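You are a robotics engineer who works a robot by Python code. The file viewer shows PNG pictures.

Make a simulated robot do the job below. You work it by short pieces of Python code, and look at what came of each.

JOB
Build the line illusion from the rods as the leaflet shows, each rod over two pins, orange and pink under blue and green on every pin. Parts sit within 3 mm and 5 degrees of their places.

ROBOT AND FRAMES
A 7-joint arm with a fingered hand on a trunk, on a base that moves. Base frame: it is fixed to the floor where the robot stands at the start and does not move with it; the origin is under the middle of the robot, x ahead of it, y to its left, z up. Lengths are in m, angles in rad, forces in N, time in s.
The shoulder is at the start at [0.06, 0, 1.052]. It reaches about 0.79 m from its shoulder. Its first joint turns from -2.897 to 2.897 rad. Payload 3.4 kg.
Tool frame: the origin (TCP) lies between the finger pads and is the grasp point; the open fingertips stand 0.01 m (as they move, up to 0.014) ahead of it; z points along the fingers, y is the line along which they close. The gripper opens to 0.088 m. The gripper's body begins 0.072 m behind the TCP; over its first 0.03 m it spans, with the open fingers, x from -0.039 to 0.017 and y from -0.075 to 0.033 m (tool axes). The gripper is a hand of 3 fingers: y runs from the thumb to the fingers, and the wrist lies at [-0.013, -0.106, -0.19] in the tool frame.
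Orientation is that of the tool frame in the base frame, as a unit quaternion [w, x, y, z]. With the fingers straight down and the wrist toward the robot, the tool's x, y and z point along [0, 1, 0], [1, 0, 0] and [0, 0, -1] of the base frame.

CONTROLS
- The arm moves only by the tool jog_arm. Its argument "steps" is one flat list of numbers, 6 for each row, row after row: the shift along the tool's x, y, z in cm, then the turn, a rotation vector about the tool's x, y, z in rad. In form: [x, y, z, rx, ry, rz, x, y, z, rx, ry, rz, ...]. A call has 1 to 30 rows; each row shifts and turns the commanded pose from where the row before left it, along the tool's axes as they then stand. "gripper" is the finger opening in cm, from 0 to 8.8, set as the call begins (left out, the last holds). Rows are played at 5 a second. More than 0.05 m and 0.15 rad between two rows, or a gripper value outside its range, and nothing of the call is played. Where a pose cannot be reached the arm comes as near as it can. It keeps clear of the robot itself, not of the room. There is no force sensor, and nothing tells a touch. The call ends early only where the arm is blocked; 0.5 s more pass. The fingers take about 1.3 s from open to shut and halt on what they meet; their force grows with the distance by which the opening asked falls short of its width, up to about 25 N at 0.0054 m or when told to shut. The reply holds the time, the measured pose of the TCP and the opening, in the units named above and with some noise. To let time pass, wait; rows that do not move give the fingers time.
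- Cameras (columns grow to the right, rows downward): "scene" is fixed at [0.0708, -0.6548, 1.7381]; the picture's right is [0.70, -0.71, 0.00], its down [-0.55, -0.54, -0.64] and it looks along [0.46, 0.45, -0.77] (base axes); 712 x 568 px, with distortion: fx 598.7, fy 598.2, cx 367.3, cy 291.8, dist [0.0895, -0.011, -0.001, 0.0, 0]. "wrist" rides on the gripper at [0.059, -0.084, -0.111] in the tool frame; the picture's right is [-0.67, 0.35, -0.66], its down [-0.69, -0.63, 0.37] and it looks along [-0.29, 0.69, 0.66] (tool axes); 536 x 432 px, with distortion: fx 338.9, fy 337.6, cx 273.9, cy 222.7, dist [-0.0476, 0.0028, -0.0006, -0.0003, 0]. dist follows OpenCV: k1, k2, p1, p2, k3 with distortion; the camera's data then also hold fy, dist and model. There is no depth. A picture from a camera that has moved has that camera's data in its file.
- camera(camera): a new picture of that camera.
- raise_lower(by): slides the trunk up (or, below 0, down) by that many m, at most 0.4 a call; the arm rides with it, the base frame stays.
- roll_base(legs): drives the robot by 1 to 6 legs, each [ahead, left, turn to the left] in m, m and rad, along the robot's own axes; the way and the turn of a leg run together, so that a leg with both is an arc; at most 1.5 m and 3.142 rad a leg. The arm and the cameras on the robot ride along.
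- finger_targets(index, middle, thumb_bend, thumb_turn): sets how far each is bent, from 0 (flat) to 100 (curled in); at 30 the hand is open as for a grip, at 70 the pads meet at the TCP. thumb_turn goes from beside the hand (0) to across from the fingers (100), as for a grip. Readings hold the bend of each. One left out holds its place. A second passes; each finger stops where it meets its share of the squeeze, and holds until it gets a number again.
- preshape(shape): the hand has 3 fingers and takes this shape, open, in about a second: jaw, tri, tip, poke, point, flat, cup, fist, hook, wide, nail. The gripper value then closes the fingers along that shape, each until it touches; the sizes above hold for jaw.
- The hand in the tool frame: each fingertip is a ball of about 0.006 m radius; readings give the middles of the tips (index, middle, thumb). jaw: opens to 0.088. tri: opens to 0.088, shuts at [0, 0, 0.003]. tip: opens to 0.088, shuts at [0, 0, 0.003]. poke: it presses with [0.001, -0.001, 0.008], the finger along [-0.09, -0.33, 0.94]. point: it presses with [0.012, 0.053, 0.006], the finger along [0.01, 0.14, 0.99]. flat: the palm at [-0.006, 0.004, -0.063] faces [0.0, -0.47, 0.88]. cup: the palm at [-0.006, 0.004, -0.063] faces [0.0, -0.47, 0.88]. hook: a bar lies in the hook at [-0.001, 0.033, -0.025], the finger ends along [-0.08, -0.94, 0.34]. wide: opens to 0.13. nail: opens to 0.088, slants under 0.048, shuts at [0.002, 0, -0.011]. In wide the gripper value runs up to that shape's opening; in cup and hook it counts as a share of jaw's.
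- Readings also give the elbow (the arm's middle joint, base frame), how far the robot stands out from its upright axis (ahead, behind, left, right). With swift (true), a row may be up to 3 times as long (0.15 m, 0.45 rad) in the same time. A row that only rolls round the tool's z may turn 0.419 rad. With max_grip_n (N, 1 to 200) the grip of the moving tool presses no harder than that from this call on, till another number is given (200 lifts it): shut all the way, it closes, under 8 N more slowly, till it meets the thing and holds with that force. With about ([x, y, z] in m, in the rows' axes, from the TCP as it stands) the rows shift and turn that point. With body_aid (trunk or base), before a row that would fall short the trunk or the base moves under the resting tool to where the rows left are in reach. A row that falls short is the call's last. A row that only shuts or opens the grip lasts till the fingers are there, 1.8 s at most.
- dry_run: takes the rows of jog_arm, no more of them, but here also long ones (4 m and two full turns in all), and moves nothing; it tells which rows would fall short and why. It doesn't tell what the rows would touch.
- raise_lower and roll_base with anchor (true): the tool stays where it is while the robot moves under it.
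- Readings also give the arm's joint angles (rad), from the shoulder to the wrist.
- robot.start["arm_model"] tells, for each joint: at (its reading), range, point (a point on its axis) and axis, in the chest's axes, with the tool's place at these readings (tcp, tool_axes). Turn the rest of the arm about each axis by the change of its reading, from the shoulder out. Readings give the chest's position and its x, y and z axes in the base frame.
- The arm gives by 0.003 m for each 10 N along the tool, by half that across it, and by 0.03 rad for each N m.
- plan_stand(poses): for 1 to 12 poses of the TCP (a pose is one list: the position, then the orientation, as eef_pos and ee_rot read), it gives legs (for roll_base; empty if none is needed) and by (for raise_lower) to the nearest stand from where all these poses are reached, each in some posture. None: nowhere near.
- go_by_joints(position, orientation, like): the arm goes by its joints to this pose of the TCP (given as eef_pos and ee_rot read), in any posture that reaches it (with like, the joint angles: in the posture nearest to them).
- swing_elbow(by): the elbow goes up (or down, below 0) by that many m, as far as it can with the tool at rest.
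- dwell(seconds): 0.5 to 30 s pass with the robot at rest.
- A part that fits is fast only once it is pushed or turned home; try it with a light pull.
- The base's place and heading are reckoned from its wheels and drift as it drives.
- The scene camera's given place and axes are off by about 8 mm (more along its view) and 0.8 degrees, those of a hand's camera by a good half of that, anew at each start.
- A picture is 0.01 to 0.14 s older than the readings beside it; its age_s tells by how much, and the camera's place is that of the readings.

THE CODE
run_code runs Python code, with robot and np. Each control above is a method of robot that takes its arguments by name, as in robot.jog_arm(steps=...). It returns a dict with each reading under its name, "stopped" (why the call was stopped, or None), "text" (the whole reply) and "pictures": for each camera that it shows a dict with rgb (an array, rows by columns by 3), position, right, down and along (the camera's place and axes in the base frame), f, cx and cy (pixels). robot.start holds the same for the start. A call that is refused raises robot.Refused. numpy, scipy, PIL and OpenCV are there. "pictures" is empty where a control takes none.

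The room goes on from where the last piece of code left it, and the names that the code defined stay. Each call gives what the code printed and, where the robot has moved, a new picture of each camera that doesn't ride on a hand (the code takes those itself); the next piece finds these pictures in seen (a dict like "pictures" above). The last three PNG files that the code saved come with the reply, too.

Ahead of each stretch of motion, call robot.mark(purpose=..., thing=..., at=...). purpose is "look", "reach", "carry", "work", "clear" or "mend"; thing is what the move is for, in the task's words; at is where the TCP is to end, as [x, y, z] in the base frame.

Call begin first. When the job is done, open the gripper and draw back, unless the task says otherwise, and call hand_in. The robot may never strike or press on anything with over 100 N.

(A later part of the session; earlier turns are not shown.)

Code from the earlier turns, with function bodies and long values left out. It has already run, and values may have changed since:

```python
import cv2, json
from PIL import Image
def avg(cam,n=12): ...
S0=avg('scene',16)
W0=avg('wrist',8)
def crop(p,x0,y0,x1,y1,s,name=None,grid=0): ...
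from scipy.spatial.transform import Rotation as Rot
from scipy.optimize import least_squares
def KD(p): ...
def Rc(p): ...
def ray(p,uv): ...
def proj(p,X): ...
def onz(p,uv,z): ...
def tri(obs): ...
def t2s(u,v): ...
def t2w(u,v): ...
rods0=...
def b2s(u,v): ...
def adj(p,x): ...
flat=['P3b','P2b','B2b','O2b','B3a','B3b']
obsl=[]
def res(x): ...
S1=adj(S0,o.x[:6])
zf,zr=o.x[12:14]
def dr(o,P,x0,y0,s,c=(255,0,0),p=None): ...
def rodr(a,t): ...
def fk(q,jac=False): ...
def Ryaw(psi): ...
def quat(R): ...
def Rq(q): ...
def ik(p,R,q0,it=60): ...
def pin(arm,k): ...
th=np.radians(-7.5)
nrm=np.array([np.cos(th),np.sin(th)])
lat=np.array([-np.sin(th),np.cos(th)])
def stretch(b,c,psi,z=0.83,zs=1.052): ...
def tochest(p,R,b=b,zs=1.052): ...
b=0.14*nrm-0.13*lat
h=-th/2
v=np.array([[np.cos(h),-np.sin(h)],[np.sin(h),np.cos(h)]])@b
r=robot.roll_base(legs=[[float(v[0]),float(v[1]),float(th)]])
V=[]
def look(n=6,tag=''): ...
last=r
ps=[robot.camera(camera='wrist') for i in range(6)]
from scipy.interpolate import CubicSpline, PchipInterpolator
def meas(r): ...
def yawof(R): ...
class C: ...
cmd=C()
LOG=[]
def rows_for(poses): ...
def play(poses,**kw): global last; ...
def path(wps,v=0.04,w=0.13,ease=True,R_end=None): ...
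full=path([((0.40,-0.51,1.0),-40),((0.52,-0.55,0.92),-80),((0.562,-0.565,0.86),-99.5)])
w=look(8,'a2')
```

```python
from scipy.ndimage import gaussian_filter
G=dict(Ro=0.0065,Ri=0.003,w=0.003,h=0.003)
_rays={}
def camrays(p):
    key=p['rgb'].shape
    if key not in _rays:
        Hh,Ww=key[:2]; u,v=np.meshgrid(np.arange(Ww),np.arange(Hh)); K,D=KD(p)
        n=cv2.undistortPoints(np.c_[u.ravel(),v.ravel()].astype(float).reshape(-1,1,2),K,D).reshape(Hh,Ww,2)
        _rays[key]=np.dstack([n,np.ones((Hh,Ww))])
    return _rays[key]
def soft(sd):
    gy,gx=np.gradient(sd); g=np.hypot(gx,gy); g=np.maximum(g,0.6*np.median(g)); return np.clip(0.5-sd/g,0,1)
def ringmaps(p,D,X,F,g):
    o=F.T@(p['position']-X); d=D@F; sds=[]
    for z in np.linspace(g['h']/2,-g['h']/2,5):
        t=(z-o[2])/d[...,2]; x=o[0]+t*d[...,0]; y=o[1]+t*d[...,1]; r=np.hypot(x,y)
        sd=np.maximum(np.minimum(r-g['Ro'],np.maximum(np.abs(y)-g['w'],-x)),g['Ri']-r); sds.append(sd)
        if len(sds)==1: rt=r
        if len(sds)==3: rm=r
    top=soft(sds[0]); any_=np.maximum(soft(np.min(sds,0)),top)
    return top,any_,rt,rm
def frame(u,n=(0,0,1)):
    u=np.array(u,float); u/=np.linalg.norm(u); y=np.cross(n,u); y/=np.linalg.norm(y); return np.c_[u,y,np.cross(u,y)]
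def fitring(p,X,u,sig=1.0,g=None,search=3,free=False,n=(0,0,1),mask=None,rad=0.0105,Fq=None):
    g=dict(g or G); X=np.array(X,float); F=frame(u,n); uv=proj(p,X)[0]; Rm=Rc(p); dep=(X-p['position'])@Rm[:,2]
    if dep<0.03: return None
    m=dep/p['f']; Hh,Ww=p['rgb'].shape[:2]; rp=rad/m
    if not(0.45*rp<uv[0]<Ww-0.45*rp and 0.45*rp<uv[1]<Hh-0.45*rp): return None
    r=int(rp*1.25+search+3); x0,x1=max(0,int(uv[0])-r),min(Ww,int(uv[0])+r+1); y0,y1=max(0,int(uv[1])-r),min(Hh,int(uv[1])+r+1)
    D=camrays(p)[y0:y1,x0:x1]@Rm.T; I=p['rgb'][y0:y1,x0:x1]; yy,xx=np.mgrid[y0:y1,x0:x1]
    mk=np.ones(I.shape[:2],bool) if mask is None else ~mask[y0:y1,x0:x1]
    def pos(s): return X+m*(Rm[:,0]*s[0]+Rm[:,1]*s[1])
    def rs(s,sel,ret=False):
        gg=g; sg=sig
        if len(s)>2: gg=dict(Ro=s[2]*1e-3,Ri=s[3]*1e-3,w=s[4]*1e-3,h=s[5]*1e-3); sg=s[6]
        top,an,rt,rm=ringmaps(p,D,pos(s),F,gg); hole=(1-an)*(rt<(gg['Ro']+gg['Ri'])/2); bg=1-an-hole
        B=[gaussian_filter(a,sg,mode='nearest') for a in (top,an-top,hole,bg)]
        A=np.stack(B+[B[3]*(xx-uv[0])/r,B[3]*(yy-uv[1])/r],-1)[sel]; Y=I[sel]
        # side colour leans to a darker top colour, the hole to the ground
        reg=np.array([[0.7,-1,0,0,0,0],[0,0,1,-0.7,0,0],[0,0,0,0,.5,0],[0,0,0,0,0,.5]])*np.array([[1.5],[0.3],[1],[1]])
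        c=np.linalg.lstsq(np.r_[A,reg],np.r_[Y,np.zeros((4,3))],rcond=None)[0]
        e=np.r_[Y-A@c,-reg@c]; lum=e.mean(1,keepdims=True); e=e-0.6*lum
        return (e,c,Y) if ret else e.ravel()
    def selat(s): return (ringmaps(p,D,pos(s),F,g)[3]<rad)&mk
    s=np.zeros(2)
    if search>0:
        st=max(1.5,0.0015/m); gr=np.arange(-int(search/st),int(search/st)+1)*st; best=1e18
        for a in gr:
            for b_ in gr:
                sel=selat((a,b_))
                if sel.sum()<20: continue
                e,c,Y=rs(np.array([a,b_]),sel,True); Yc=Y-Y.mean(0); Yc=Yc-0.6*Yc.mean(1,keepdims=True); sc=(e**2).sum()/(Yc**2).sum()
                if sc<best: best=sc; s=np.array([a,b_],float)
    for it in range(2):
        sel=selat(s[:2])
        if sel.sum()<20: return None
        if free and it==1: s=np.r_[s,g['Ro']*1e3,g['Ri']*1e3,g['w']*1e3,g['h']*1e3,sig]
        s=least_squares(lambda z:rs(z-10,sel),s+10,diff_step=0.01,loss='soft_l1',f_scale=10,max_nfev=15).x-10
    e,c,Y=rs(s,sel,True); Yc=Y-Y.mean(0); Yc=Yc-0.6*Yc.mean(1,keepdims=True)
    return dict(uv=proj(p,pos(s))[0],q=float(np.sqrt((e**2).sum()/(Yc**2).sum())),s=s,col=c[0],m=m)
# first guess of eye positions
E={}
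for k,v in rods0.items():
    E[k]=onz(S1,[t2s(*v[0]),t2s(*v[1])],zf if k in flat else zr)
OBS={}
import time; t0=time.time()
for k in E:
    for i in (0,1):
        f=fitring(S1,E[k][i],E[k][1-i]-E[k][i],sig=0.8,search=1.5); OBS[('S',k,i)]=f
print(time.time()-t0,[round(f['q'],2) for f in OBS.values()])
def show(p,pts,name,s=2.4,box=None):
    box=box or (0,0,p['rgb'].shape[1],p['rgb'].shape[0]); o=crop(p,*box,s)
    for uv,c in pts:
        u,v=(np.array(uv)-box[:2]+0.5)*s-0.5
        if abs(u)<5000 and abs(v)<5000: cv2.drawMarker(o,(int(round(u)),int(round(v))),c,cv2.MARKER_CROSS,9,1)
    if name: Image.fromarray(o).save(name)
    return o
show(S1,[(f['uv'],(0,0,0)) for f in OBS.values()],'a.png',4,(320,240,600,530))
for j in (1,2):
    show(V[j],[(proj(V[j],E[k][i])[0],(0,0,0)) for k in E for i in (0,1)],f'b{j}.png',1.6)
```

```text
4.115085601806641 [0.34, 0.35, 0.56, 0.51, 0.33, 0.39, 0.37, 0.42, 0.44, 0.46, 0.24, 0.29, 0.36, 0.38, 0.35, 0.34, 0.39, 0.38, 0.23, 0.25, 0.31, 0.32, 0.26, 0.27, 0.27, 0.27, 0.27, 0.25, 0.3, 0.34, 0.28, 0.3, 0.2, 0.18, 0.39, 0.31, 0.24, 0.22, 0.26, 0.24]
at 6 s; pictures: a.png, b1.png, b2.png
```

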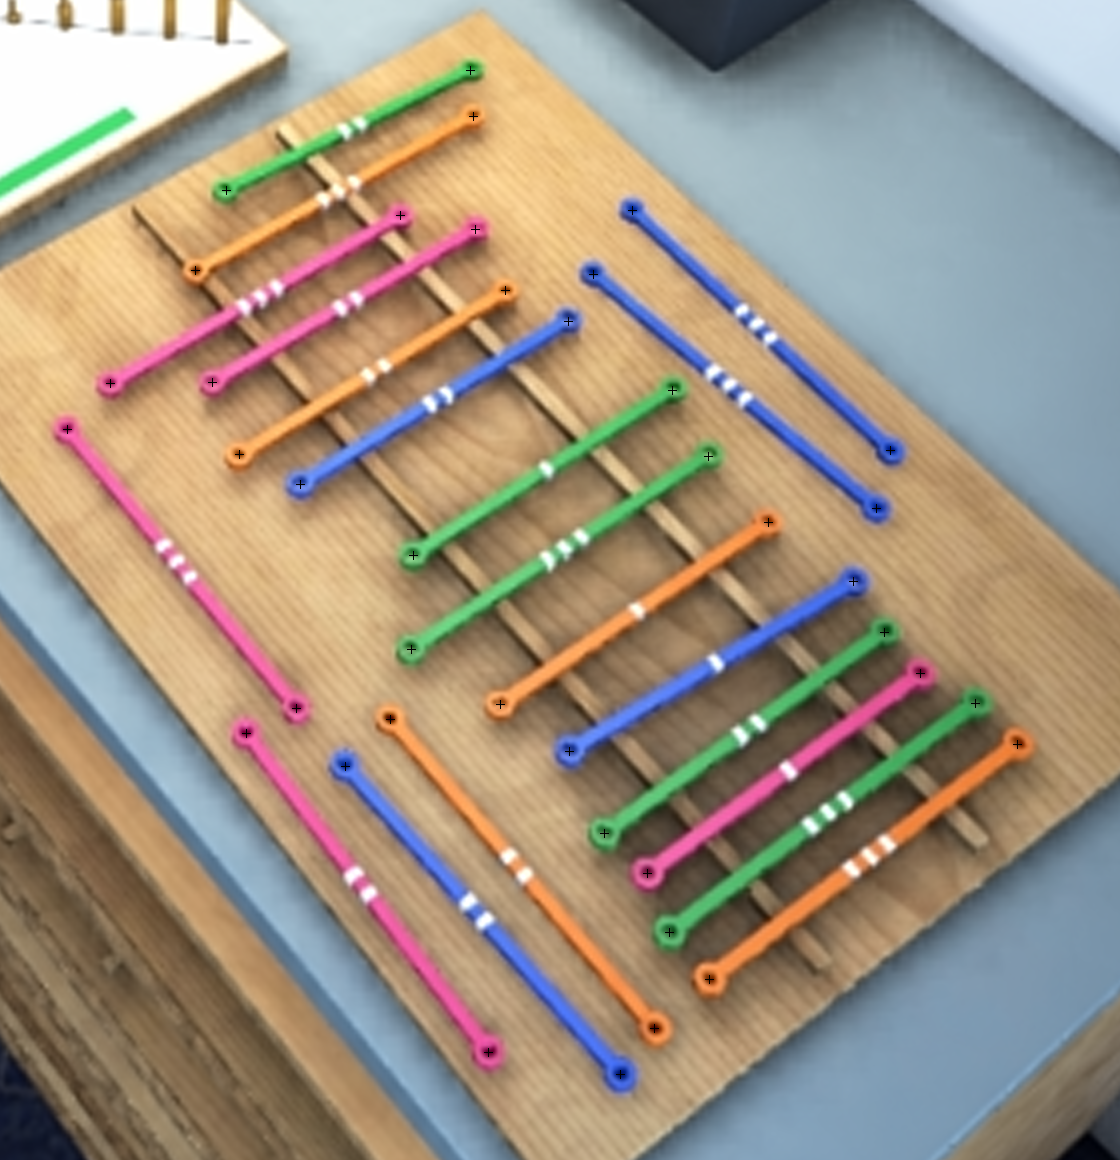

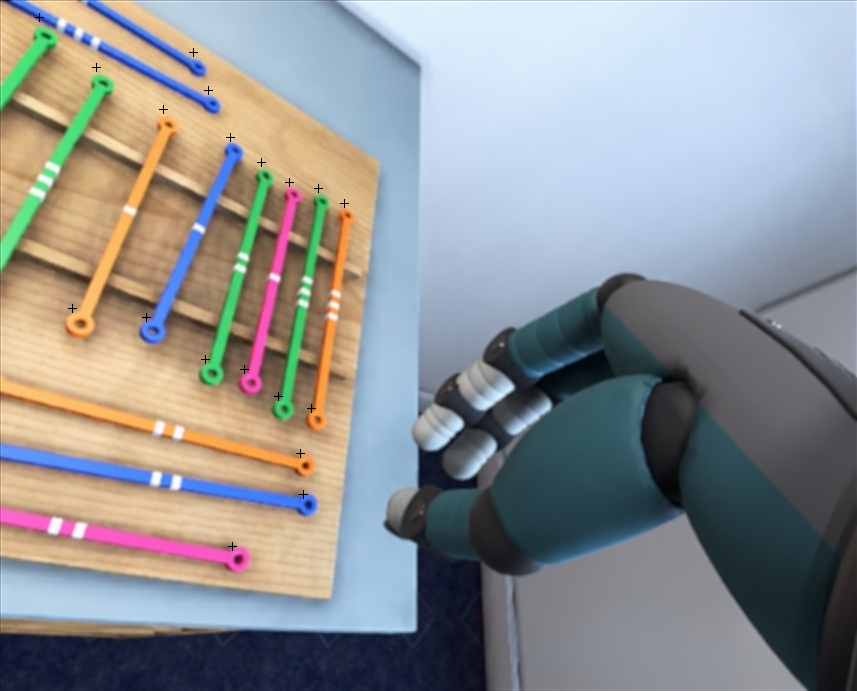

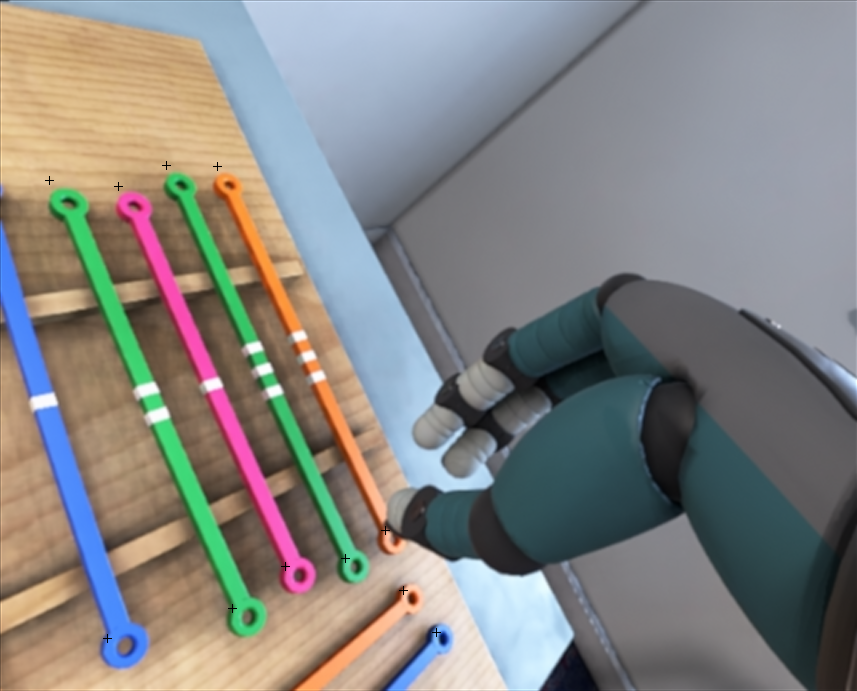

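```python
from scipy.sparse import lil_matrix
def z24(u,v): return np.array([(u+0.5)/2.4-0.5,(v+0.5)/2.4-0.5])
VW={'S':S0,'w0':W0,0:V[0],1:V[1],2:V[2]}
man={0:{('P3a',0):(14,92),('P3a',1):(238,37),('P2b',0):(183,377),('P2b',1):(394,579),('O3b',1):(612,399),('B3b',0):(383,80),('O3b',0):(508,523)},
1:{('G1',1):(68,55),('O1',0):(120,486),('O3b',1):(519,323),('O3b',0):(475,629),('P2b',1):(357,838),('B3b',1):(296,101)},
2:{('G2b',1):(103,304),('G2b',0):(371,925),('B1',0):(188,968),('O3b',1):(341,276),('B2b',1):(660,957)}}
OB={k:(f['uv'],0.2) for k,f in OBS.items()}
for j in man:
    for (k,i),uv in man[j].items(): OB[(j,k,i)]=(z24(*uv),1.0)
for k,i,a,b_ in obsl: OB[('w0',k,i)]=(np.array(b_),1.0)
names=list(rods0)
def expR(w): return Rot.from_rotvec(w).as_matrix()
def wcam(p,mount,dv=None):
    R=Rc(p); q=dict(p); pos=p['position']+R@mount[:3]; R2=R@expR(mount[3:6])
    if dv is not None:
        tcp=p['position']+R@TCPc; dR=expR(dv[3:]); pos=tcp+dR@(pos-tcp)+dv[:3]; R2=dR@R2
    if len(mount)>6:
        q['f']=p['f']*(1+mount[6]); q['fy']=p['fy']*(1+mount[6])
    q['position']=pos; q['right'],q['down'],q['along']=R2.T; return q
Ms=[];ts=[]
for p in V:
    pp,RR=meas(p['state']); Ms.append(RR.T@Rc(p)); ts.append(RR.T@(p['position']-pp))
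print(np.array(ts)); Mtc=Rot.from_matrix(Ms).mean().as_matrix(); ttc=np.mean(ts,0); print(Mtc.T, np.degrees((Rot.from_matrix(Ms)*Rot.from_matrix(Mtc).inv()).magnitude()))
TCPc=-Mtc.T@ttc
B=dict(S=np.array([-0.0044,-0.0008,-0.001,-0.0171,-0.0021,0.0025]),M=np.zeros(6),z=np.array([zf,zr]),L=np.array([0.156,0.161,0.175]),dv={},rod={})
for k in names:
    c=E[k].mean(0); d=E[k][1]-E[k][0]; B['rod'][k]=np.array([c[0],c[1],np.arctan2(d[1],d[0]),0,0])
def eyes(B,k):
    x,y,a,dz,sl=B['rod'][k]; z=B['z'][0 if k in flat else 1]+dz; u=np.array([np.cos(a)*np.cos(sl),np.sin(a)*np.cos(sl),np.sin(sl)])*B['L'][int(k[1])-1]/2
    c=np.array([x,y,z]); return np.array([c-u,c+u])
def camof(B,j): return adj(S0,B['S']) if j=='S' else wcam(VW[j],B['M'],B['dv'].get(j))
def point(B,k,i):
    if k in B['rod']: return eyes(B,k)[i]
    return pinpt(B,k,i)
SIGV=[0.0004,0.0015]
def solve(B,OB,verbose=True):
    views=[j for j in VW if j!='S' and any(o[0]==j for o in OB)]
    for j in views: B['dv'].setdefault(j,np.zeros(6))
    keys=[(k,) for k in B if k not in('dv','rod')]+[('dv',j) for j in views]+[('rod',k) for k in B['rod']]
    get=lambda B,k: B[k[0]] if len(k)==1 else B[k[0]][k[1]]
    sz=np.cumsum([0]+[len(get(B,k)) for k in keys]); idx={k:slice(sz[i],sz[i+1]) for i,k in enumerate(keys)}
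    def unpack(x):
        N=dict(dv={},rod={})
        for k in keys:
            if len(k)==1: N[k[0]]=x[idx[k]]
            else: N[k[0]][k[1]]=x[idx[k]]
        return N
    byv={j:[o for o in OB if o[0]==j] for j in ['S']+views}
    UV={j:np.array([OB[o][0] for o in byv[j]]) for j in byv}; SG={j:np.array([OB[o][1] for o in byv[j]]) for j in byv}
    pk=sorted({o[1:] for o in OB},key=str)
    def rs(x,rep=False):
        N=unpack(x); r=[N['S']/np.r_[[0.008]*3,[0.012]*3],N['M']/np.r_[[0.003]*3,[0.006]*3,[0.005]][:len(N['M'])]]
        for j in views: r.append(N['dv'][j]/np.repeat(SIGV,3)/(8 if j=='w0' else 1))
        for k in N['rod']: r.append(N['rod'][k][3:]/((0.01,0.1) if k in('G2a','O3a') else (0.0001,0.001)))
        if 'bd' in N: r.append(bdprior(N))
        P={o:point(N,*o) for o in pk}
        for j in byv:
            e=proj(camof(N,j),[P[o[1:]] for o in byv[j]])-UV[j]
            if rep: print(j,len(e),'rms px %.2f'%np.sqrt((e**2).mean()),[(o[1:],ee.round(1).tolist()) for o,ee,s in zip(byv[j],e,SG[j]) if np.abs(ee).max()>max(3*s,0.8)],'' if j=='S' else (np.r_[N['dv'][j][:3]*1000,np.degrees(N['dv'][j][3:])].round(2)))
            e=e/SG[j][:,None]; e=e/(1+(e/3)**2)**0.25
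            r.append(e.ravel())
        return np.concatenate(r)
    x=np.concatenate([get(B,k) for k in keys])
    for it in range(8):
        r0=rs(x); J=np.array([(rs(x+1e-6*np.eye(len(x))[i])-r0)/1e-6 for i in range(len(x))]).T
        dx=np.linalg.lstsq(J,-r0,rcond=None)[0]; x=x+dx
        if np.abs(dx).max()<2e-5: break
    sd=np.sqrt(np.diag(np.linalg.pinv(J.T@J)))
    N=unpack(x)
    if verbose:
        rs(x,True)
        for k in keys:
            if len(k)==1: print(k[0],N[k[0]],'+-',sd[idx[k]])
    return N
t0=time.time(); B=solve(B,OB); print(time.time()-t0)
def handmask(p):
    m=np.zeros(p['rgb'].shape[:2],np.uint8)
    poly=np.array([(610,650),(670,560),(760,485),(940,400),(1286,560),(1286,1036),(1190,1036),(1020,780),(770,870),(665,845),(570,790),(590,730),(660,715)])/2.4
    cv2.fillPoly(m,[poly.astype(np.int32)],1); return m>0
def detect(j,rods=None,search=3,qmax=0.55,mask=None):
    p=camof(B,j); out=[]
    mk=handmask(p) if mask is None else mask
    for k in rods or names:
        e=eyes(B,k)
        for i in (0,1):
            uv=proj(p,e[i])[0]
            if not(3<uv[0]<533 and 3<uv[1]<429) or (e[i]-p['position'])@p['along']<0.6*np.linalg.norm(e[i]-p['position']) or mk[int(uv[1]),int(uv[0])]: continue
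            f=fitring(p,e[i],e[1-i]-e[i],sig=1.1,search=search,mask=mk)
            if f and f['q']<qmax: OB[(j,k,i)]=(f['uv'],0.25 if k[0]!='O' else 0.35); out.append((k,i,round(f['q'],2)))
            else: OB.pop((j,k,i),None)
    return out
for j in ('w0',0,1,2): print(j,detect(j))
B=solve(B,OB)
p=camof(B,2)
for k,i in (('G2b',0),('G2b',1),('B1',0),('P1',0),('P1',1),('G3b',1)):
    e=eyes(B,k); f=fitring(p,e[i],e[1-i]-e[i],search=0,free=True); print(k,i,f['s'],f['q'])
```

```text
[[ 0.0583 -0.0851 -0.11  ]
 [ 0.0582 -0.0863 -0.1097]
 [ 0.0582 -0.0848 -0.1101]]
[[-0.6708  0.3489 -0.6545]
 [-0.6852 -0.6294  0.3667]
 [-0.284   0.6944  0.6612]] [0.143  0.0787 0.0963]
S 40 rms px 0.06 [] 
w0 37 rms px 0.27 [] [-0.09 -2.15 -1.74  0.04 -0.35 -0.11]
0 7 rms px 0.51 [] [-0.15 -0.02 -0.12 -0.01  0.05  0.02]
1 6 rms px 0.41 [] [ 0.23  0.04  0.12  0.01 -0.07 -0.02]
2 5 rms px 0.37 [] [-0.05  0.02  0.03 -0.    0.01 -0.01]
S [-0.0086 -0.0015 -0.0029 -0.0167 -0.0019 -0.0007] +- [0.0037 0.0032 0.0048 0.0032 0.0033 0.0048]
M [-0.0018 -0.0014 -0.0016  0.001  -0.0041  0.0049] +- [0.0025 0.0019 0.0023 0.0034 0.0033 0.004 ]
z [0.8076 0.8155] +- [0.0034 0.0034]
L [0.1563 0.1609 0.1744] +- [0.0009 0.0009 0.001 ]
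2.1196231842041016
w0 [('G2a', 0, 0.25), ('G2a', 1, 0.28), ('O3a', 1, 0.52), ('P3a', 0, 0.28), ('P3a', 1, 0.25), ('P2a', 0, 0.26), ('P2a', 1, 0.29), ('O2a', 0, 0.39), ('O2a', 1, 0.47), ('B2a', 0, 0.22), ('B2a', 1, 0.21), ('G1', 0, 0.29), ('G3a', 0, 0.26), ('G3a', 1, 0.22), ('O1', 0, 0.3), ('O1', 1, 0.28), ('B1', 0, 0.24), ('B1', 1, 0.18), ('G2b', 1, 0.41), ('P3b', 0, 0.3), ('P3b', 1, 0.34), ('P2b', 0, 0.28), ('B2b', 0, 0.21), ('O2b', 0, 0.39), ('B3a', 0, 0.24), ('B3a', 1, 0.22), ('B3b', 0, 0.26), ('B3b', 1, 0.23)]
0 [('O3a', 0, 0.54), ('P3a', 0, 0.33), ('P3a', 1, 0.33), ('P2a', 0, 0.31), ('P2a', 1, 0.33), ('O2a', 0, 0.51), ('O2a', 1, 0.53), ('B2a', 0, 0.22), ('B2a', 1, 0.24), ('G1', 0, 0.3), ('G1', 1, 0.46), ('G3a', 0, 0.26), ('G3a', 1, 0.25), ('O1', 0, 0.39), ('O1', 1, 0.37), ('B1', 0, 0.21), ('B1', 1, 0.24), ('G2b', 0, 0.25), ('G2b', 1, 0.31), ('P1', 0, 0.25), ('P1', 1, 0.32), ('G3b', 0, 0.23), ('G3b', 1, 0.29), ('O3b', 0, 0.28), ('O3b', 1, 0.35), ('P3b', 1, 0.29), ('P2b', 0, 0.29), ('P2b', 1, 0.23), ('B2b', 0, 0.21), ('B2b', 1, 0.18), ('O2b', 0, 0.42), ('O2b', 1, 0.33), ('B3a', 0, 0.21), ('B3a', 1, 0.19), ('B3b', 0, 0.24), ('B3b', 1, 0.18)]
1 [('G1', 1, 0.28), ('G3a', 1, 0.26), ('O1', 0, 0.35), ('O1', 1, 0.32), ('B1', 0, 0.19), ('B1', 1, 0.22), ('G2b', 0, 0.22), ('G2b', 1, 0.27), ('P1', 0, 0.2), ('P1', 1, 0.23), ('G3b', 0, 0.21), ('G3b', 1, 0.26), ('O3b', 0, 0.24), ('O3b', 1, 0.27), ('P2b', 1, 0.27), ('B2b', 1, 0.18), ('O2b', 1, 0.29), ('B3a', 1, 0.17), ('B3b', 1, 0.19)]
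2 [('B1', 0, 0.23), ('G2b', 0, 0.24), ('G2b', 1, 0.24), ('P1', 0, 0.22), ('P1', 1, 0.24), ('G3b', 0, 0.23), ('G3b', 1, 0.22), ('O3b', 0, 0.27), ('O3b', 1, 0.27), ('B2b', 1, 0.28), ('O2b', 1, 0.35)]
S 40 rms px 0.11 [] 
w0 35 rms px 0.17 [] [ 1.14 -0.3  -1.26 -0.07 -0.2  -0.19]
0 36 rms px 0.15 [] [-0.54 -0.02 -0.44 -0.05  0.06  0.04]
1 19 rms px 0.10 [] [ 0.72 -0.14  0.17 -0.   -0.08 -0.04]
2 11 rms px 0.09 [] [-0.17  0.17  0.29  0.01 -0.03 -0.  ]
S [-0.0089 -0.0008  0.0015 -0.016  -0.0001 -0.0012] +- [0.0024 0.0022 0.0035 0.0021 0.0021 0.0041]
M [-0.0047 -0.001  -0.0036  0.0032 -0.0033  0.0063] +- [0.0022 0.0018 0.0021 0.0028 0.0021 0.0029]
z [0.8049 0.8129] +- [0.003 0.003]
L [0.157  0.1618 0.1754] +- [0.0006 0.0005 0.0006]
G2b 0 [-0.1871  0.429   6.0577  2.7531  2.9363  4.3004  1.2529] 0.14592563734047137
G2b 1 [-0.2669 -0.0039  6.0803  2.5914  3.0295  3.9501  1.2685] 0.14197819826924288
B1 0 [0.16   0.5317 6.1522 2.5061 3.     3.6655 1.3729] 0.09416134496581392
P1 0 [0.0313 0.3557 6.1771 2.7436 3.0071 3.891  1.1614] 0.14079738648497434
P1 1 [-0.222   0.1228  6.2153  2.5419  3.0745  3.9777  1.2715] 0.1709127557328385
G3b 1 [-0.4225 -0.0089  6.0265  2.6003  2.9813  4.1866  1.253 ] 0.13342037550251673
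at 6 s; pictures: none, as the robot has not moved
```

```python
G=dict(Ro=0.0061,Ri=0.00265,w=0.003,h=0.004)
_fr=fitring
Sx=camof(B,'S')
for k in names:
    e=eyes(B,k)
    for i in (0,1):
        f=fitring(Sx,e[i],e[1-i]-e[i],sig=0.9,search=0); OB[('S',k,i)]=(f['uv'],0.15 if k[0]!='O' else 0.25)
def detect(j,rods=None,search=3,qmax=0.5,mask=None,skip=()):
    p=camof(B,j); out=[]
    mk=handmask(p) if mask is None else mask
    for k in rods or [n for n in names if n not in gone]:
        e=eyes(B,k)
        for i in (0,1):
            uv=proj(p,e[i])[0]; OB.pop((j,k,i),None)
            if (k,i) in skip or not(3<uv[0]<533 and 3<uv[1]<429) or (e[i]-p['position'])@p['along']<0.6*np.linalg.norm(e[i]-p['position']) or mk[int(uv[1]),int(uv[0])]: continue
            f=fitring(p,e[i],e[1-i]-e[i],sig=1.25,search=search,mask=mk)
            if f and f['q']<qmax: OB[(j,k,i)]=(f['uv'],0.15+0.5*f['q']); out.append((k,i,round(f['q'],2)))
    return out
gone=set()
for j in ('w0',0,1,2): detect(j,search=0)
B=solve(B,OB)
def toolcam(B):
    p=dict(V[0]); p['position']=ttc.copy(); p['right'],p['down'],p['along']=Mtc.T; return wcam(p,B['M'])
def drawtips(p,tips,name,box=(220,220,340,360),s=8):
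    tc=toolcam(B); o=crop(p,*box,s,grid=10)
    for t in tips:
        t=np.array(t); d=t-tc['position']; d/=np.linalg.norm(d); F=frame(d)
        P=t+0.006*(np.outer(np.cos(np.linspace(0,6.3,40)),F[:,1])+np.outer(np.sin(np.linspace(0,6.3,40)),F[:,2]))
        dr(o,P,box[0],box[1],s,p=tc)
    Image.fromarray(o).save(name)
drawtips(V[1],V[1]['state']['fingertips'],'a.png'); drawtips(V[0],V[0]['state']['fingertips'],'b.png',(180,180,360,432),4.5)
print(toolcam(B)['position'])
for k in names: print(k,eyes(B,k).ravel(),round(np.degrees(B['rod'][k][2]),1))
```

```text
S 40 rms px 0.07 [] 
w0 28 rms px 0.13 [] [ 1.28 -0.16 -1.24 -0.05 -0.15 -0.19]
0 33 rms px 0.13 [] [-0.53 -0.02 -0.45 -0.02  0.08  0.04]
1 19 rms px 0.07 [] [ 0.67 -0.14  0.12 -0.01 -0.1  -0.02]
2 11 rms px 0.07 [] [-0.13  0.17  0.34 -0.01  0.   -0.02]
S [-0.0102  0.0007  0.0026 -0.0176 -0.0008 -0.001 ] +- [0.0023 0.002  0.0035 0.0019 0.0019 0.0041]
M [-0.0053 -0.001  -0.004   0.0036 -0.0023  0.0057] +- [0.0022 0.0017 0.0021 0.0028 0.002  0.0029]
z [0.8043 0.8123] +- [0.003 0.003]
L [0.1574 0.1624 0.176 ] +- [0.0005 0.0005 0.0006]
[ 0.0636 -0.0895 -0.1095]
G2a [ 0.6246 -0.1375  0.8168  0.7842 -0.1644  0.8045] -9.6
O3a [ 0.5802 -0.1607  0.814   0.7536 -0.1905  0.8125] -9.8
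P3a [ 0.5041 -0.1792  0.8124  0.6777 -0.208   0.8123] -9.4
P2a [ 0.5384 -0.2126  0.8124  0.6984 -0.24    0.8123] -9.7
O2a [ 0.5181 -0.2498  0.8123  0.6785 -0.2751  0.8124] -9.0
B2a [ 0.5266 -0.2805  0.8124  0.6866 -0.308   0.8123] -9.7
G1 [ 0.535  -0.3415  0.8124  0.6901 -0.3681  0.8123] -9.7
G3a [ 0.4988 -0.3719  0.8124  0.6721 -0.4023  0.8123] -9.9
O1 [ 0.5059 -0.4161  0.8123  0.6611 -0.4425  0.8124] -9.7
B1 [ 0.5107 -0.4504  0.8124  0.6637 -0.4872  0.8124] -13.5
G2b [ 0.492  -0.4835  0.8123  0.652  -0.5108  0.8123] -9.7
P1 [ 0.4906 -0.5064  0.8124  0.6457 -0.5328  0.8124] -9.7
G3b [ 0.4775 -0.5275  0.8124  0.651  -0.557   0.8123] -9.7
O3b [ 0.4736 -0.55    0.8123  0.6471 -0.5793  0.8123] -9.6
P3b [ 0.4751 -0.1796  0.8043  0.4468 -0.3532  0.8043] -99.3
P2b [ 0.4228 -0.3463  0.8043  0.3925 -0.5058  0.8043] -100.7
B2b [ 0.4416 -0.386   0.8043  0.4224 -0.5472  0.8043] -96.8
O2b [ 0.4711 -0.3853  0.8043  0.4461 -0.5457  0.8043] -98.9
B3a [ 0.723  -0.2954  0.8043  0.7081 -0.4707  0.8043] -94.9
B3b [ 0.7688 -0.284   0.8043  0.7392 -0.4575  0.8043] -99.7
at 6 s; pictures: a.png, b.png
```

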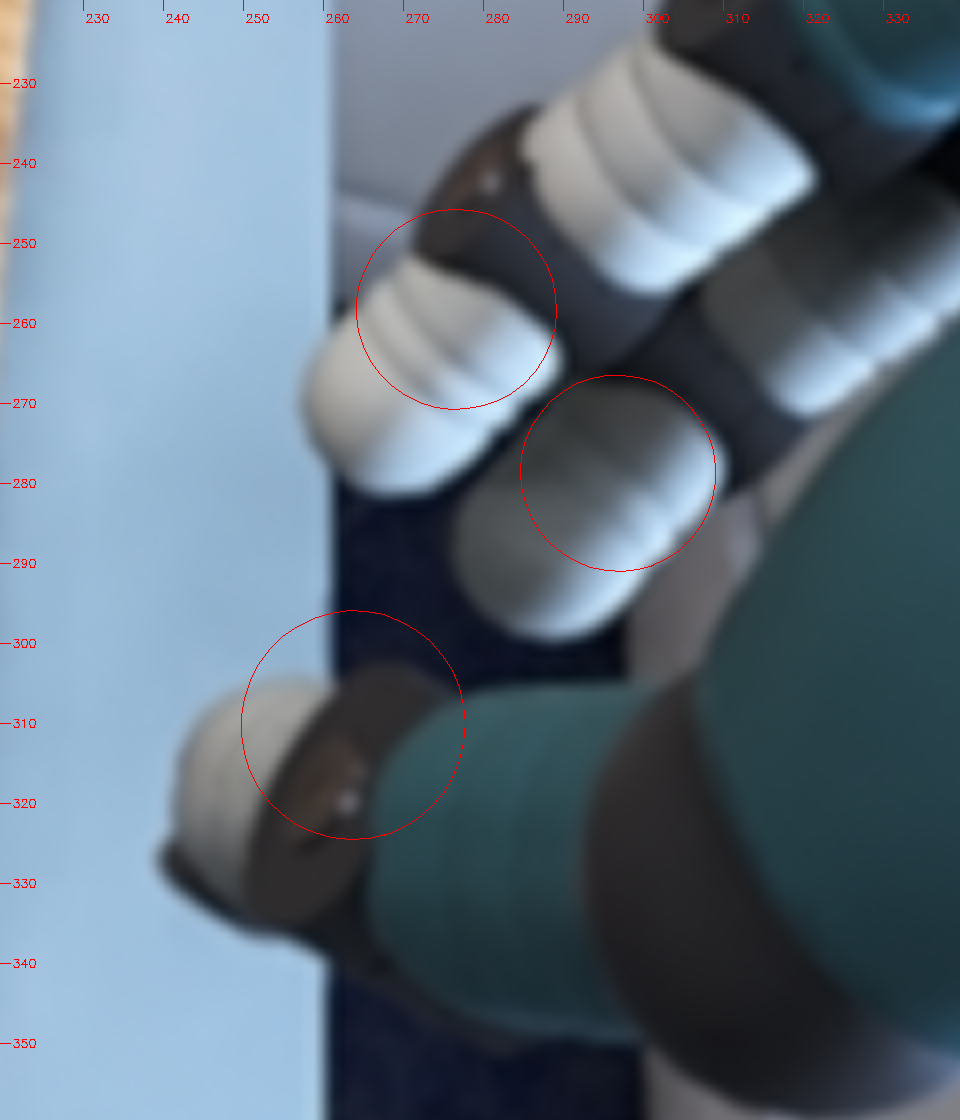

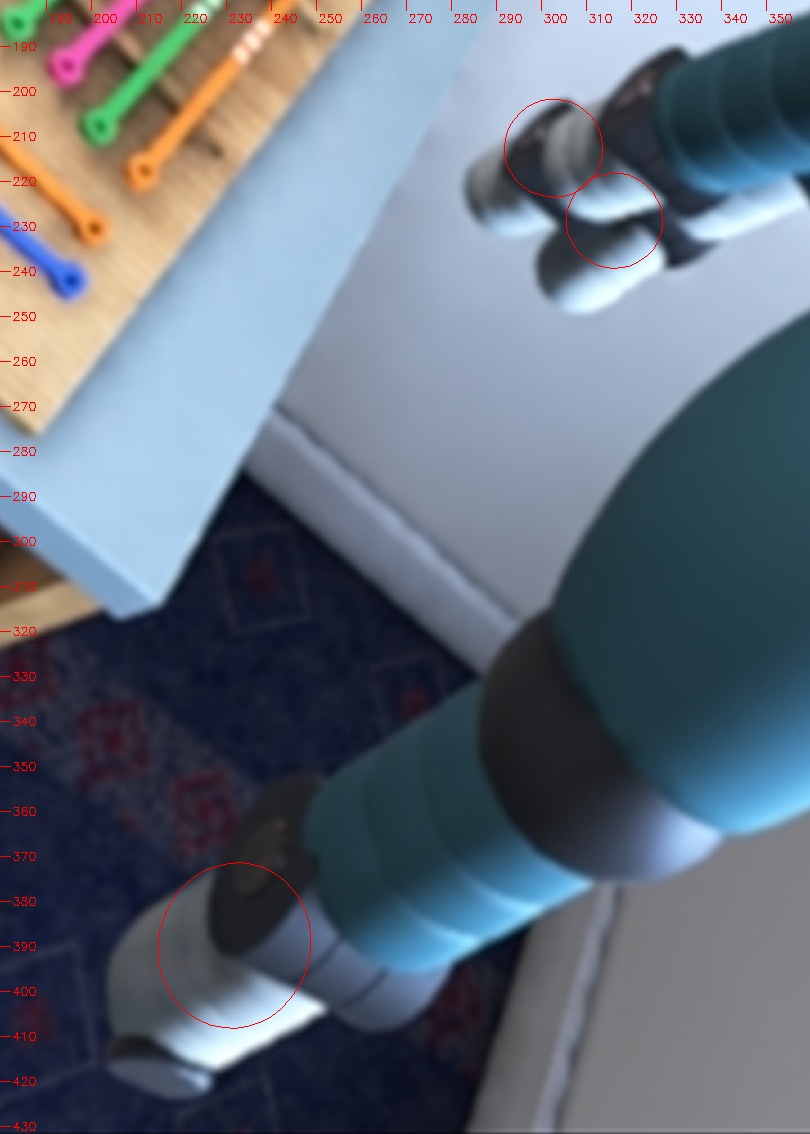

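```python
TIPS=[(V[1]['state']['fingertips'][0],(269.7,269.5),1.0),(V[1]['state']['fingertips'][1],(288.4,287.2),1.0),(V[1]['state']['fingertips'][2],(255,318.7),1.5),
(V[0]['state']['fingertips'][0],(293.8,221.5),1.0),(V[0]['state']['fingertips'][1],(309.5,238.8),1.0),(V[0]['state']['fingertips'][2],(221.5,398),2.0)]
import inspect
def tipres(N):
    tc=toolcam(N); return ((proj(tc,[t[0] for t in TIPS])-np.array([t[1] for t in TIPS]))/np.array([t[2] for t in TIPS])[:,None]).ravel()
def solve(B,OB,verbose=True,extra=None):
    views=[j for j in VW if j!='S' and any(o[0]==j for o in OB)]
    for j in views: B['dv'].setdefault(j,np.zeros(6))
    keys=[(k,) for k in B if k not in('dv','rod')]+[('dv',j) for j in views]+[('rod',k) for k in B['rod']]
    get=lambda B,k: B[k[0]] if len(k)==1 else B[k[0]][k[1]]
    sz=np.cumsum([0]+[len(get(B,k)) for k in keys]); idx={k:slice(sz[i],sz[i+1]) for i,k in enumerate(keys)}
    def unpack(x):
        N=dict(dv={},rod={})
        for k in keys:
            if len(k)==1: N[k[0]]=x[idx[k]]
            else: N[k[0]][k[1]]=x[idx[k]]
        return N
    byv={j:[o for o in OB if o[0]==j] for j in ['S']+views}
    UV={j:np.array([OB[o][0] for o in byv[j]]) for j in byv}; SG={j:np.array([OB[o][1] for o in byv[j]]) for j in byv}
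    pk=sorted({o[1:] for o in OB},key=str)
    def rs(x,rep=False):
        N=unpack(x); r=[N['S']/np.r_[[0.008]*3,[0.012]*3],N['M']/np.r_[[0.003]*3,[0.006]*3,[0.005]][:len(N['M'])],tipres(N)]
        for j in views: r.append(N['dv'][j]/np.repeat(SIGV,3)/(8 if j=='w0' else 1))
        for k in N['rod']: r.append(N['rod'][k][3:]/((0.01,0.1) if k in('G2a','O3a') else (0.0001,0.001)))
        if 'bd' in N: r.append(bdprior(N))
        P={o:point(N,*o) for o in pk}
        for j in byv:
            e=proj(camof(N,j),[P[o[1:]] for o in byv[j]])-UV[j]
            if rep: print(j,len(e),'rms px %.2f'%np.sqrt((e**2).mean()),[(o[1:],ee.round(1).tolist()) for o,ee,s in zip(byv[j],e,SG[j]) if np.abs(ee).max()>max(3*s,0.8)],'' if j=='S' else (np.r_[N['dv'][j][:3]*1000,np.degrees(N['dv'][j][3:])].round(2)))
            e=e/SG[j][:,None]; e=e/(1+(e/3)**2)**0.25
            r.append(e.ravel())
        return np.concatenate(r)
    x=np.concatenate([get(B,k) for k in keys])
    for it in range(8):
        r0=rs(x); J=np.array([(rs(x+1e-6*np.eye(len(x))[i])-r0)/1e-6 for i in range(len(x))]).T
        dx=np.linalg.lstsq(J,-r0,rcond=None)[0]; x=x+dx
        if np.abs(dx).max()<2e-5: break
    sd=np.sqrt(np.diag(np.linalg.pinv(J.T@J)))
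    N=unpack(x)
    if verbose:
        print('chi2',(rs(x,True)**2).sum(),'tips',tipres(N).round(1))
        for k in keys:
            if len(k)==1: print(k[0],N[k[0]],'+-',sd[idx[k]])
    return N
B=solve(B,OB)
SIGV=[0.0008,0.003]
B=solve(B,OB)
B2=dict(B); B2['M']=np.r_[B['M'],0]; B2=solve(B2,OB)
print(eyes(B,'O3b'),eyes(B2,'O3b'))
```

```text
S 40 rms px 0.07 [] 
w0 28 rms px 0.13 [] [ 2.78 -0.25 -1.3  -0.03 -0.14 -0.2 ]
0 33 rms px 0.13 [] [-0.48 -0.18 -0.41 -0.02  0.08  0.02]
1 19 rms px 0.07 [] [ 0.57 -0.45  0.17 -0.03 -0.09 -0.04]
2 11 rms px 0.07 [] [-0.11  0.63  0.24  0.02 -0.02 -0.03]
chi2 90.9177002150198 tips [-1.1 -1.5  0.2  0.4  0.3  0.8  1.   0.2 -1.2 -1.6  1.   0.4]
S [-0.0087  0.0033  0.0103 -0.0181 -0.0005 -0.0079] +- [0.002  0.0017 0.0023 0.0019 0.0019 0.0026]
M [-0.0019 -0.007  -0.0077 -0.0009  0.0009  0.0098] +- [0.0003 0.0004 0.0011 0.0019 0.0015 0.0022]
z [0.8109 0.819 ] +- [0.0007 0.0007]
L [0.1575 0.1625 0.1761] +- [0.0004 0.0004 0.0004]
S 40 rms px 0.07 [] 
w0 28 rms px 0.13 [] [ 2.59 -1.25 -1.59 -0.04 -0.13 -0.24]
0 33 rms px 0.13 [] [-0.54 -0.66 -0.84 -0.04  0.05 -0.03]
1 19 rms px 0.07 [] [ 0.59 -0.5   0.2   0.01 -0.09 -0.07]
2 11 rms px 0.06 [] [ 0.01  1.17  0.58  0.02 -0.04 -0.06]
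chi2 77.9834646819853 tips [-1.1 -1.5  0.2  0.6  0.2  0.9  1.2  0.3 -1.  -1.5  0.7  0.5]
S [-0.0083  0.0028  0.0092 -0.0184 -0.0012 -0.0051] +- [0.0021 0.002  0.0027 0.002  0.0019 0.0034]
M [-0.0017 -0.0064 -0.0072  0.002  -0.0002  0.0077] +- [0.0004 0.0006 0.0011 0.0027 0.0023 0.0027]
z [0.8111 0.8192] +- [0.001 0.001]
L [0.1574 0.1623 0.1759] +- [0.0005 0.0005 0.0005]
S 40 rms px 0.07 [] 
w0 28 rms px 0.13 [] [ 2.56 -1.26 -1.57 -0.04 -0.13 -0.24]
0 33 rms px 0.13 [] [-0.55 -0.66 -0.83 -0.04  0.05 -0.02]
1 19 rms px 0.07 [] [ 0.6  -0.5   0.2   0.01 -0.09 -0.07]
2 11 rms px 0.06 [] [ 0.01  1.17  0.58  0.02 -0.04 -0.06]
chi2 77.97590285728259 tips [-1.1 -1.5  0.2  0.6  0.2  0.9  1.2  0.3 -1.  -1.5  0.7  0.5]
S [-0.0081  0.0028  0.0091 -0.0185 -0.0011 -0.0051] +- [0.0026 0.0021 0.0028 0.0022 0.0021 0.0034]
M [-0.0017 -0.0064 -0.0073  0.002  -0.0002  0.0077  0.0003] +- [0.0004 0.0006 0.0012 0.0027 0.0023 0.0027 0.0029]
z [0.8111 0.8193] +- [0.001 0.001]
L [0.1573 0.1623 0.1759] +- [0.0006 0.0006 0.0007]
[[ 0.4762 -0.5505  0.8192]
 [ 0.6495 -0.5805  0.8192]] [[ 0.4762 -0.5505  0.8192]
 [ 0.6495 -0.5805  0.8193]]
at 6 s; pictures: none, as the robot has not moved
```

```python
Sx=camof(B,'S')
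zb=0.819-0.002-0.008+0.006
# pin tips and feet read off the enlarged scene picture
tips={'A':[(697,87),(681,116),(667,145),(651,173),(634,202)],'B':[(768,416),(845,402),(924,389),(1005,374),(1086,358)],
'C':[(514,766),(528,682),(542,596),(557,514),(571,430)],'D':[(458,385),(376,356),(293,327),(210,298),(125,268)]}
feet={'A':[(700,122),None,None,None,(645,324)],'B':[(770,449),(848,457),(926,464),(1005,472),(1083,480)],
'C':[(519,803),(535,738),(552,673),(569,610),(585,550)],'D':[(462,419),(384,412),(308,404),(231,397),(154,389)]}
ARM={'A':45,'B':-45,'C':-135,'D':135}
def pinxy(bd,arm,k):
    a=bd[2]+np.radians(ARM[arm]); r=bd[4]*(6-k if arm in 'AC' else 2+k); return bd[:2]+r*np.array([np.cos(a),np.sin(a)])
def rs(x):
    r=[]
    for a in 'ABCD':
        for k in range(5):
            xy=pinxy(x,a,k); r.append(proj(Sx,np.r_[xy,x[3]+x[5]+k*x[6]])[0]-b2s(*tips[a][k]))
            if feet[a][k]: r.append(proj(Sx,np.r_[xy,x[3]])[0]-b2s(*feet[a][k]))
    r.append([(x[4]*np.sqrt(40)-B['L'][2])/0.0001]); return np.concatenate(r)
o=least_squares(rs,[0.6,0.065,-0.12,0.815,0.0278,0.016,0.011]); print(o.x,np.degrees(o.x[2]),np.sqrt((o.fun**2).mean())); bd0=o.x
tc=toolcam(B)
def onx(uv,x):
    d=ray(tc,uv)[0]; t=(x-tc['position'][0])/d[0]; P=tc['position']+t*d; return P,(P-tc['position'])@tc['along']/tc['f']
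for nm,uv,xs in (('th tip',(255,318.7),(0.0005,)),('th j1',(266,322),(0,0.003)),('th j2',(312,331),(0,0.004,0.008)),('th mid',(365,297),(0,0.004,0.008)),('th j3',(418,277),(0,0.004,0.008)),
 ('ix tip',(269.7,269.5),(0.0057,)),('ix j1',(286,250),(0.0057,0.007)),('ix j2',(317,224),(0.006,0.009)),('ix j3',(392,193),(0.006,0.011))):
    print(nm,[ (onx(uv,x)[0]*1000).round(1).tolist()+[round(onx(uv,x)[1]*1000,3)] for x in xs])
Sn=avg('scene',8); crop(Sn,460,370,560,470,10,'a.png',10)
```

```text
[ 0.6032  0.0691 -0.1285  0.8189  0.0278  0.0173  0.0105] -7.364562251381805 0.16390888899955178
th tip [[0.5, -13.2, 3.7, np.float64(0.439)]]
th j1 [[0.0, -16.5, -5.3, np.float64(0.415)], [3.0, -19.7, -10.3, np.float64(0.397)]]
th j2 [[0.0, -26.6, -35.4, np.float64(0.336)], [4.0, -30.3, -40.3, np.float64(0.315)], [8.0, -33.9, -45.2, np.float64(0.295)]]
th mid [[0.0, -17.7, -55.3, np.float64(0.315)], [4.0, -21.9, -59.0, np.float64(0.296)], [8.0, -26.1, -62.7, np.float64(0.277)]]
th j3 [[0.0, -15.7, -73.4, np.float64(0.284)], [4.0, -20.0, -76.0, np.float64(0.267)], [8.0, -24.3, -78.6, np.float64(0.25)]]
ix tip [[5.7, 11.5, 1.7, np.float64(0.482)]]
ix j1 [[5.7, 22.2, -4.9, np.float64(0.491)], [7.0, 19.9, -7.3, np.float64(0.48)]]
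ix j2 [[6.0, 31.8, -22.5, np.float64(0.476)], [9.0, 25.9, -27.2, np.float64(0.452)]]
ix j3 [[6.0, 26.6, -63.9, np.float64(0.384)], [11.0, 17.1, -68.3, np.float64(0.352)]]
at 6 s; pictures: a.png
```

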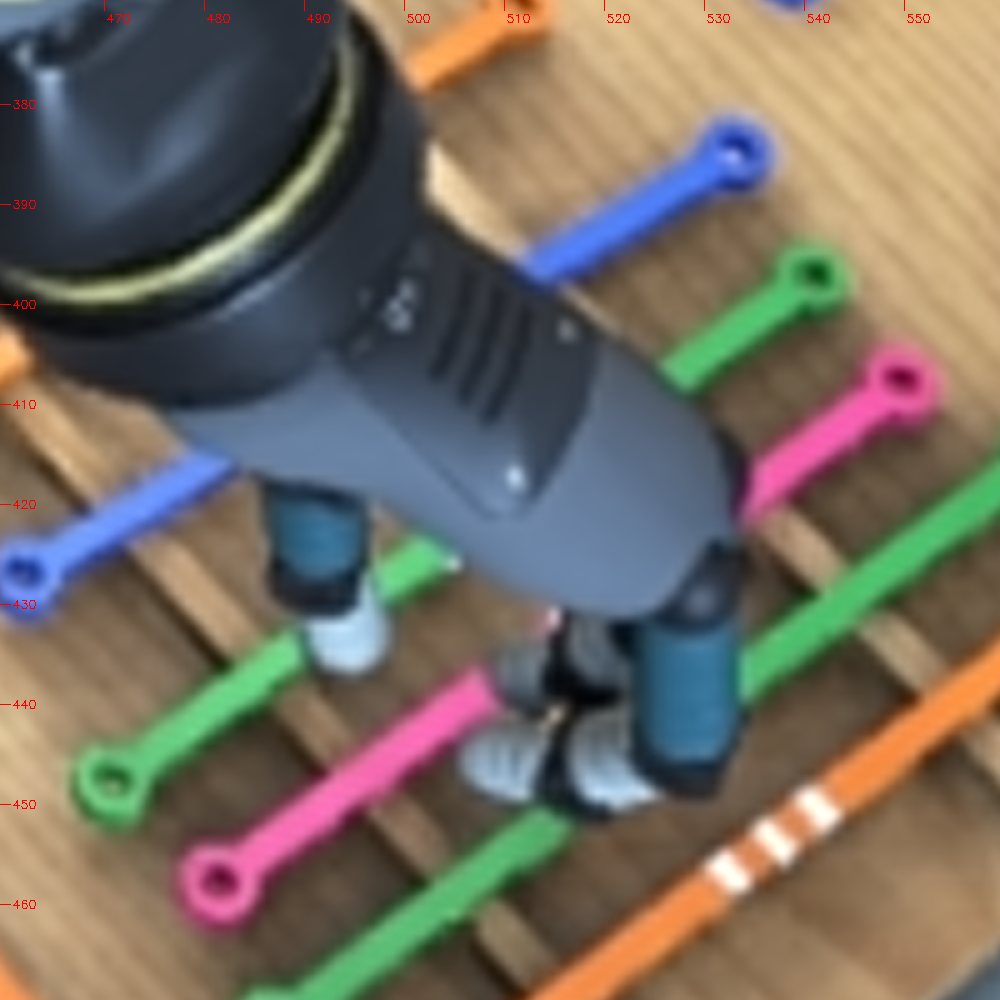

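```python
def rodpose(k,psi_near,off=0.0):
    """grasp point: off is where the rod's middle is to lie along the tool's x"""
    e=eyes(B,k); c=e.mean(0); d=e[1]-e[0]; ps=np.degrees(np.arctan2(d[1],d[0]))+90
    ps=(ps-psi_near+90)%180-90+psi_near
    ux=d/np.linalg.norm(d); ux*=np.sign(ux@Ryaw(ps)[:,0])
    return c-off*ux,ps
c,ps=rodpose('O3b',-99,0.007); print(c,ps)
play(path([(c+[0,0,0.028],ps)]),gripper=1.05)
print(last['fingertips'])
w=look(8,'hover O3b'); VW[3]=w; print(detect(3,search=4))
B=solve(B,OB)
p=camof(B,3); show(p,[(OB[o][0],(0,0,0)) for o in OB if o[0]==3],'a.png')
Sn2=avg('scene',8); crop(Sn2,470,380,590,500,9,'b.png',10)
print(rodpose('O3b',-99,0.007))
```

```text
[ 0.556  -0.5643  0.8192] -99.85093646197913
t 7.3 at [ 0.556  -0.5646  0.847 ] yaw -99.76 err mm [ 0.  -0.3 -0.2] deg [ 0.08 -0.35  0.1 ] gap 0.0088 stop None
[[0.0051, 0.0112, 0.0033], [-0.0093, 0.0111, 0.0041], [-0.0004, -0.0099, 0.0017]]
[('G3b', 1, 0.13), ('O3b', 0, 0.33), ('O3b', 1, 0.19), ('B2b', 1, 0.18), ('O2b', 1, 0.25)]
S 40 rms px 0.07 [] 
w0 28 rms px 0.13 [] [ 2.76 -1.13 -1.67 -0.02 -0.13 -0.24]
0 33 rms px 0.13 [] [-0.59 -0.63 -0.84 -0.02  0.05 -0.02]
1 19 rms px 0.07 [] [ 0.54 -0.68  0.2   0.   -0.09 -0.08]
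2 11 rms px 0.07 [] [-0.15  0.77  0.51 -0.01 -0.05 -0.06]
3 5 rms px 0.06 [] [ 0.26  0.55  0.08  0.04  0.03 -0.03]
chi2 80.86995460888775 tips [-1.1 -1.5  0.2  0.5  0.2  0.8  1.1  0.2 -1.1 -1.6  0.8  0.5]
S [-0.0084  0.0031  0.0094 -0.0186 -0.0009 -0.0064] +- [0.0021 0.0019 0.0026 0.002  0.0019 0.0031]
M [-0.0018 -0.0066 -0.0073  0.0009  0.0006  0.0082] +- [0.0004 0.0005 0.0011 0.0025 0.0021 0.0026]
z [0.8111 0.8192] +- [0.0008 0.0008]
L [0.1574 0.1623 0.1759] +- [0.0005 0.0004 0.0005]
(array([ 0.5558, -0.5648,  0.8192]), np.float64(-99.94016560928043))
at 7 s; pictures: scene, a.png, b.png
```

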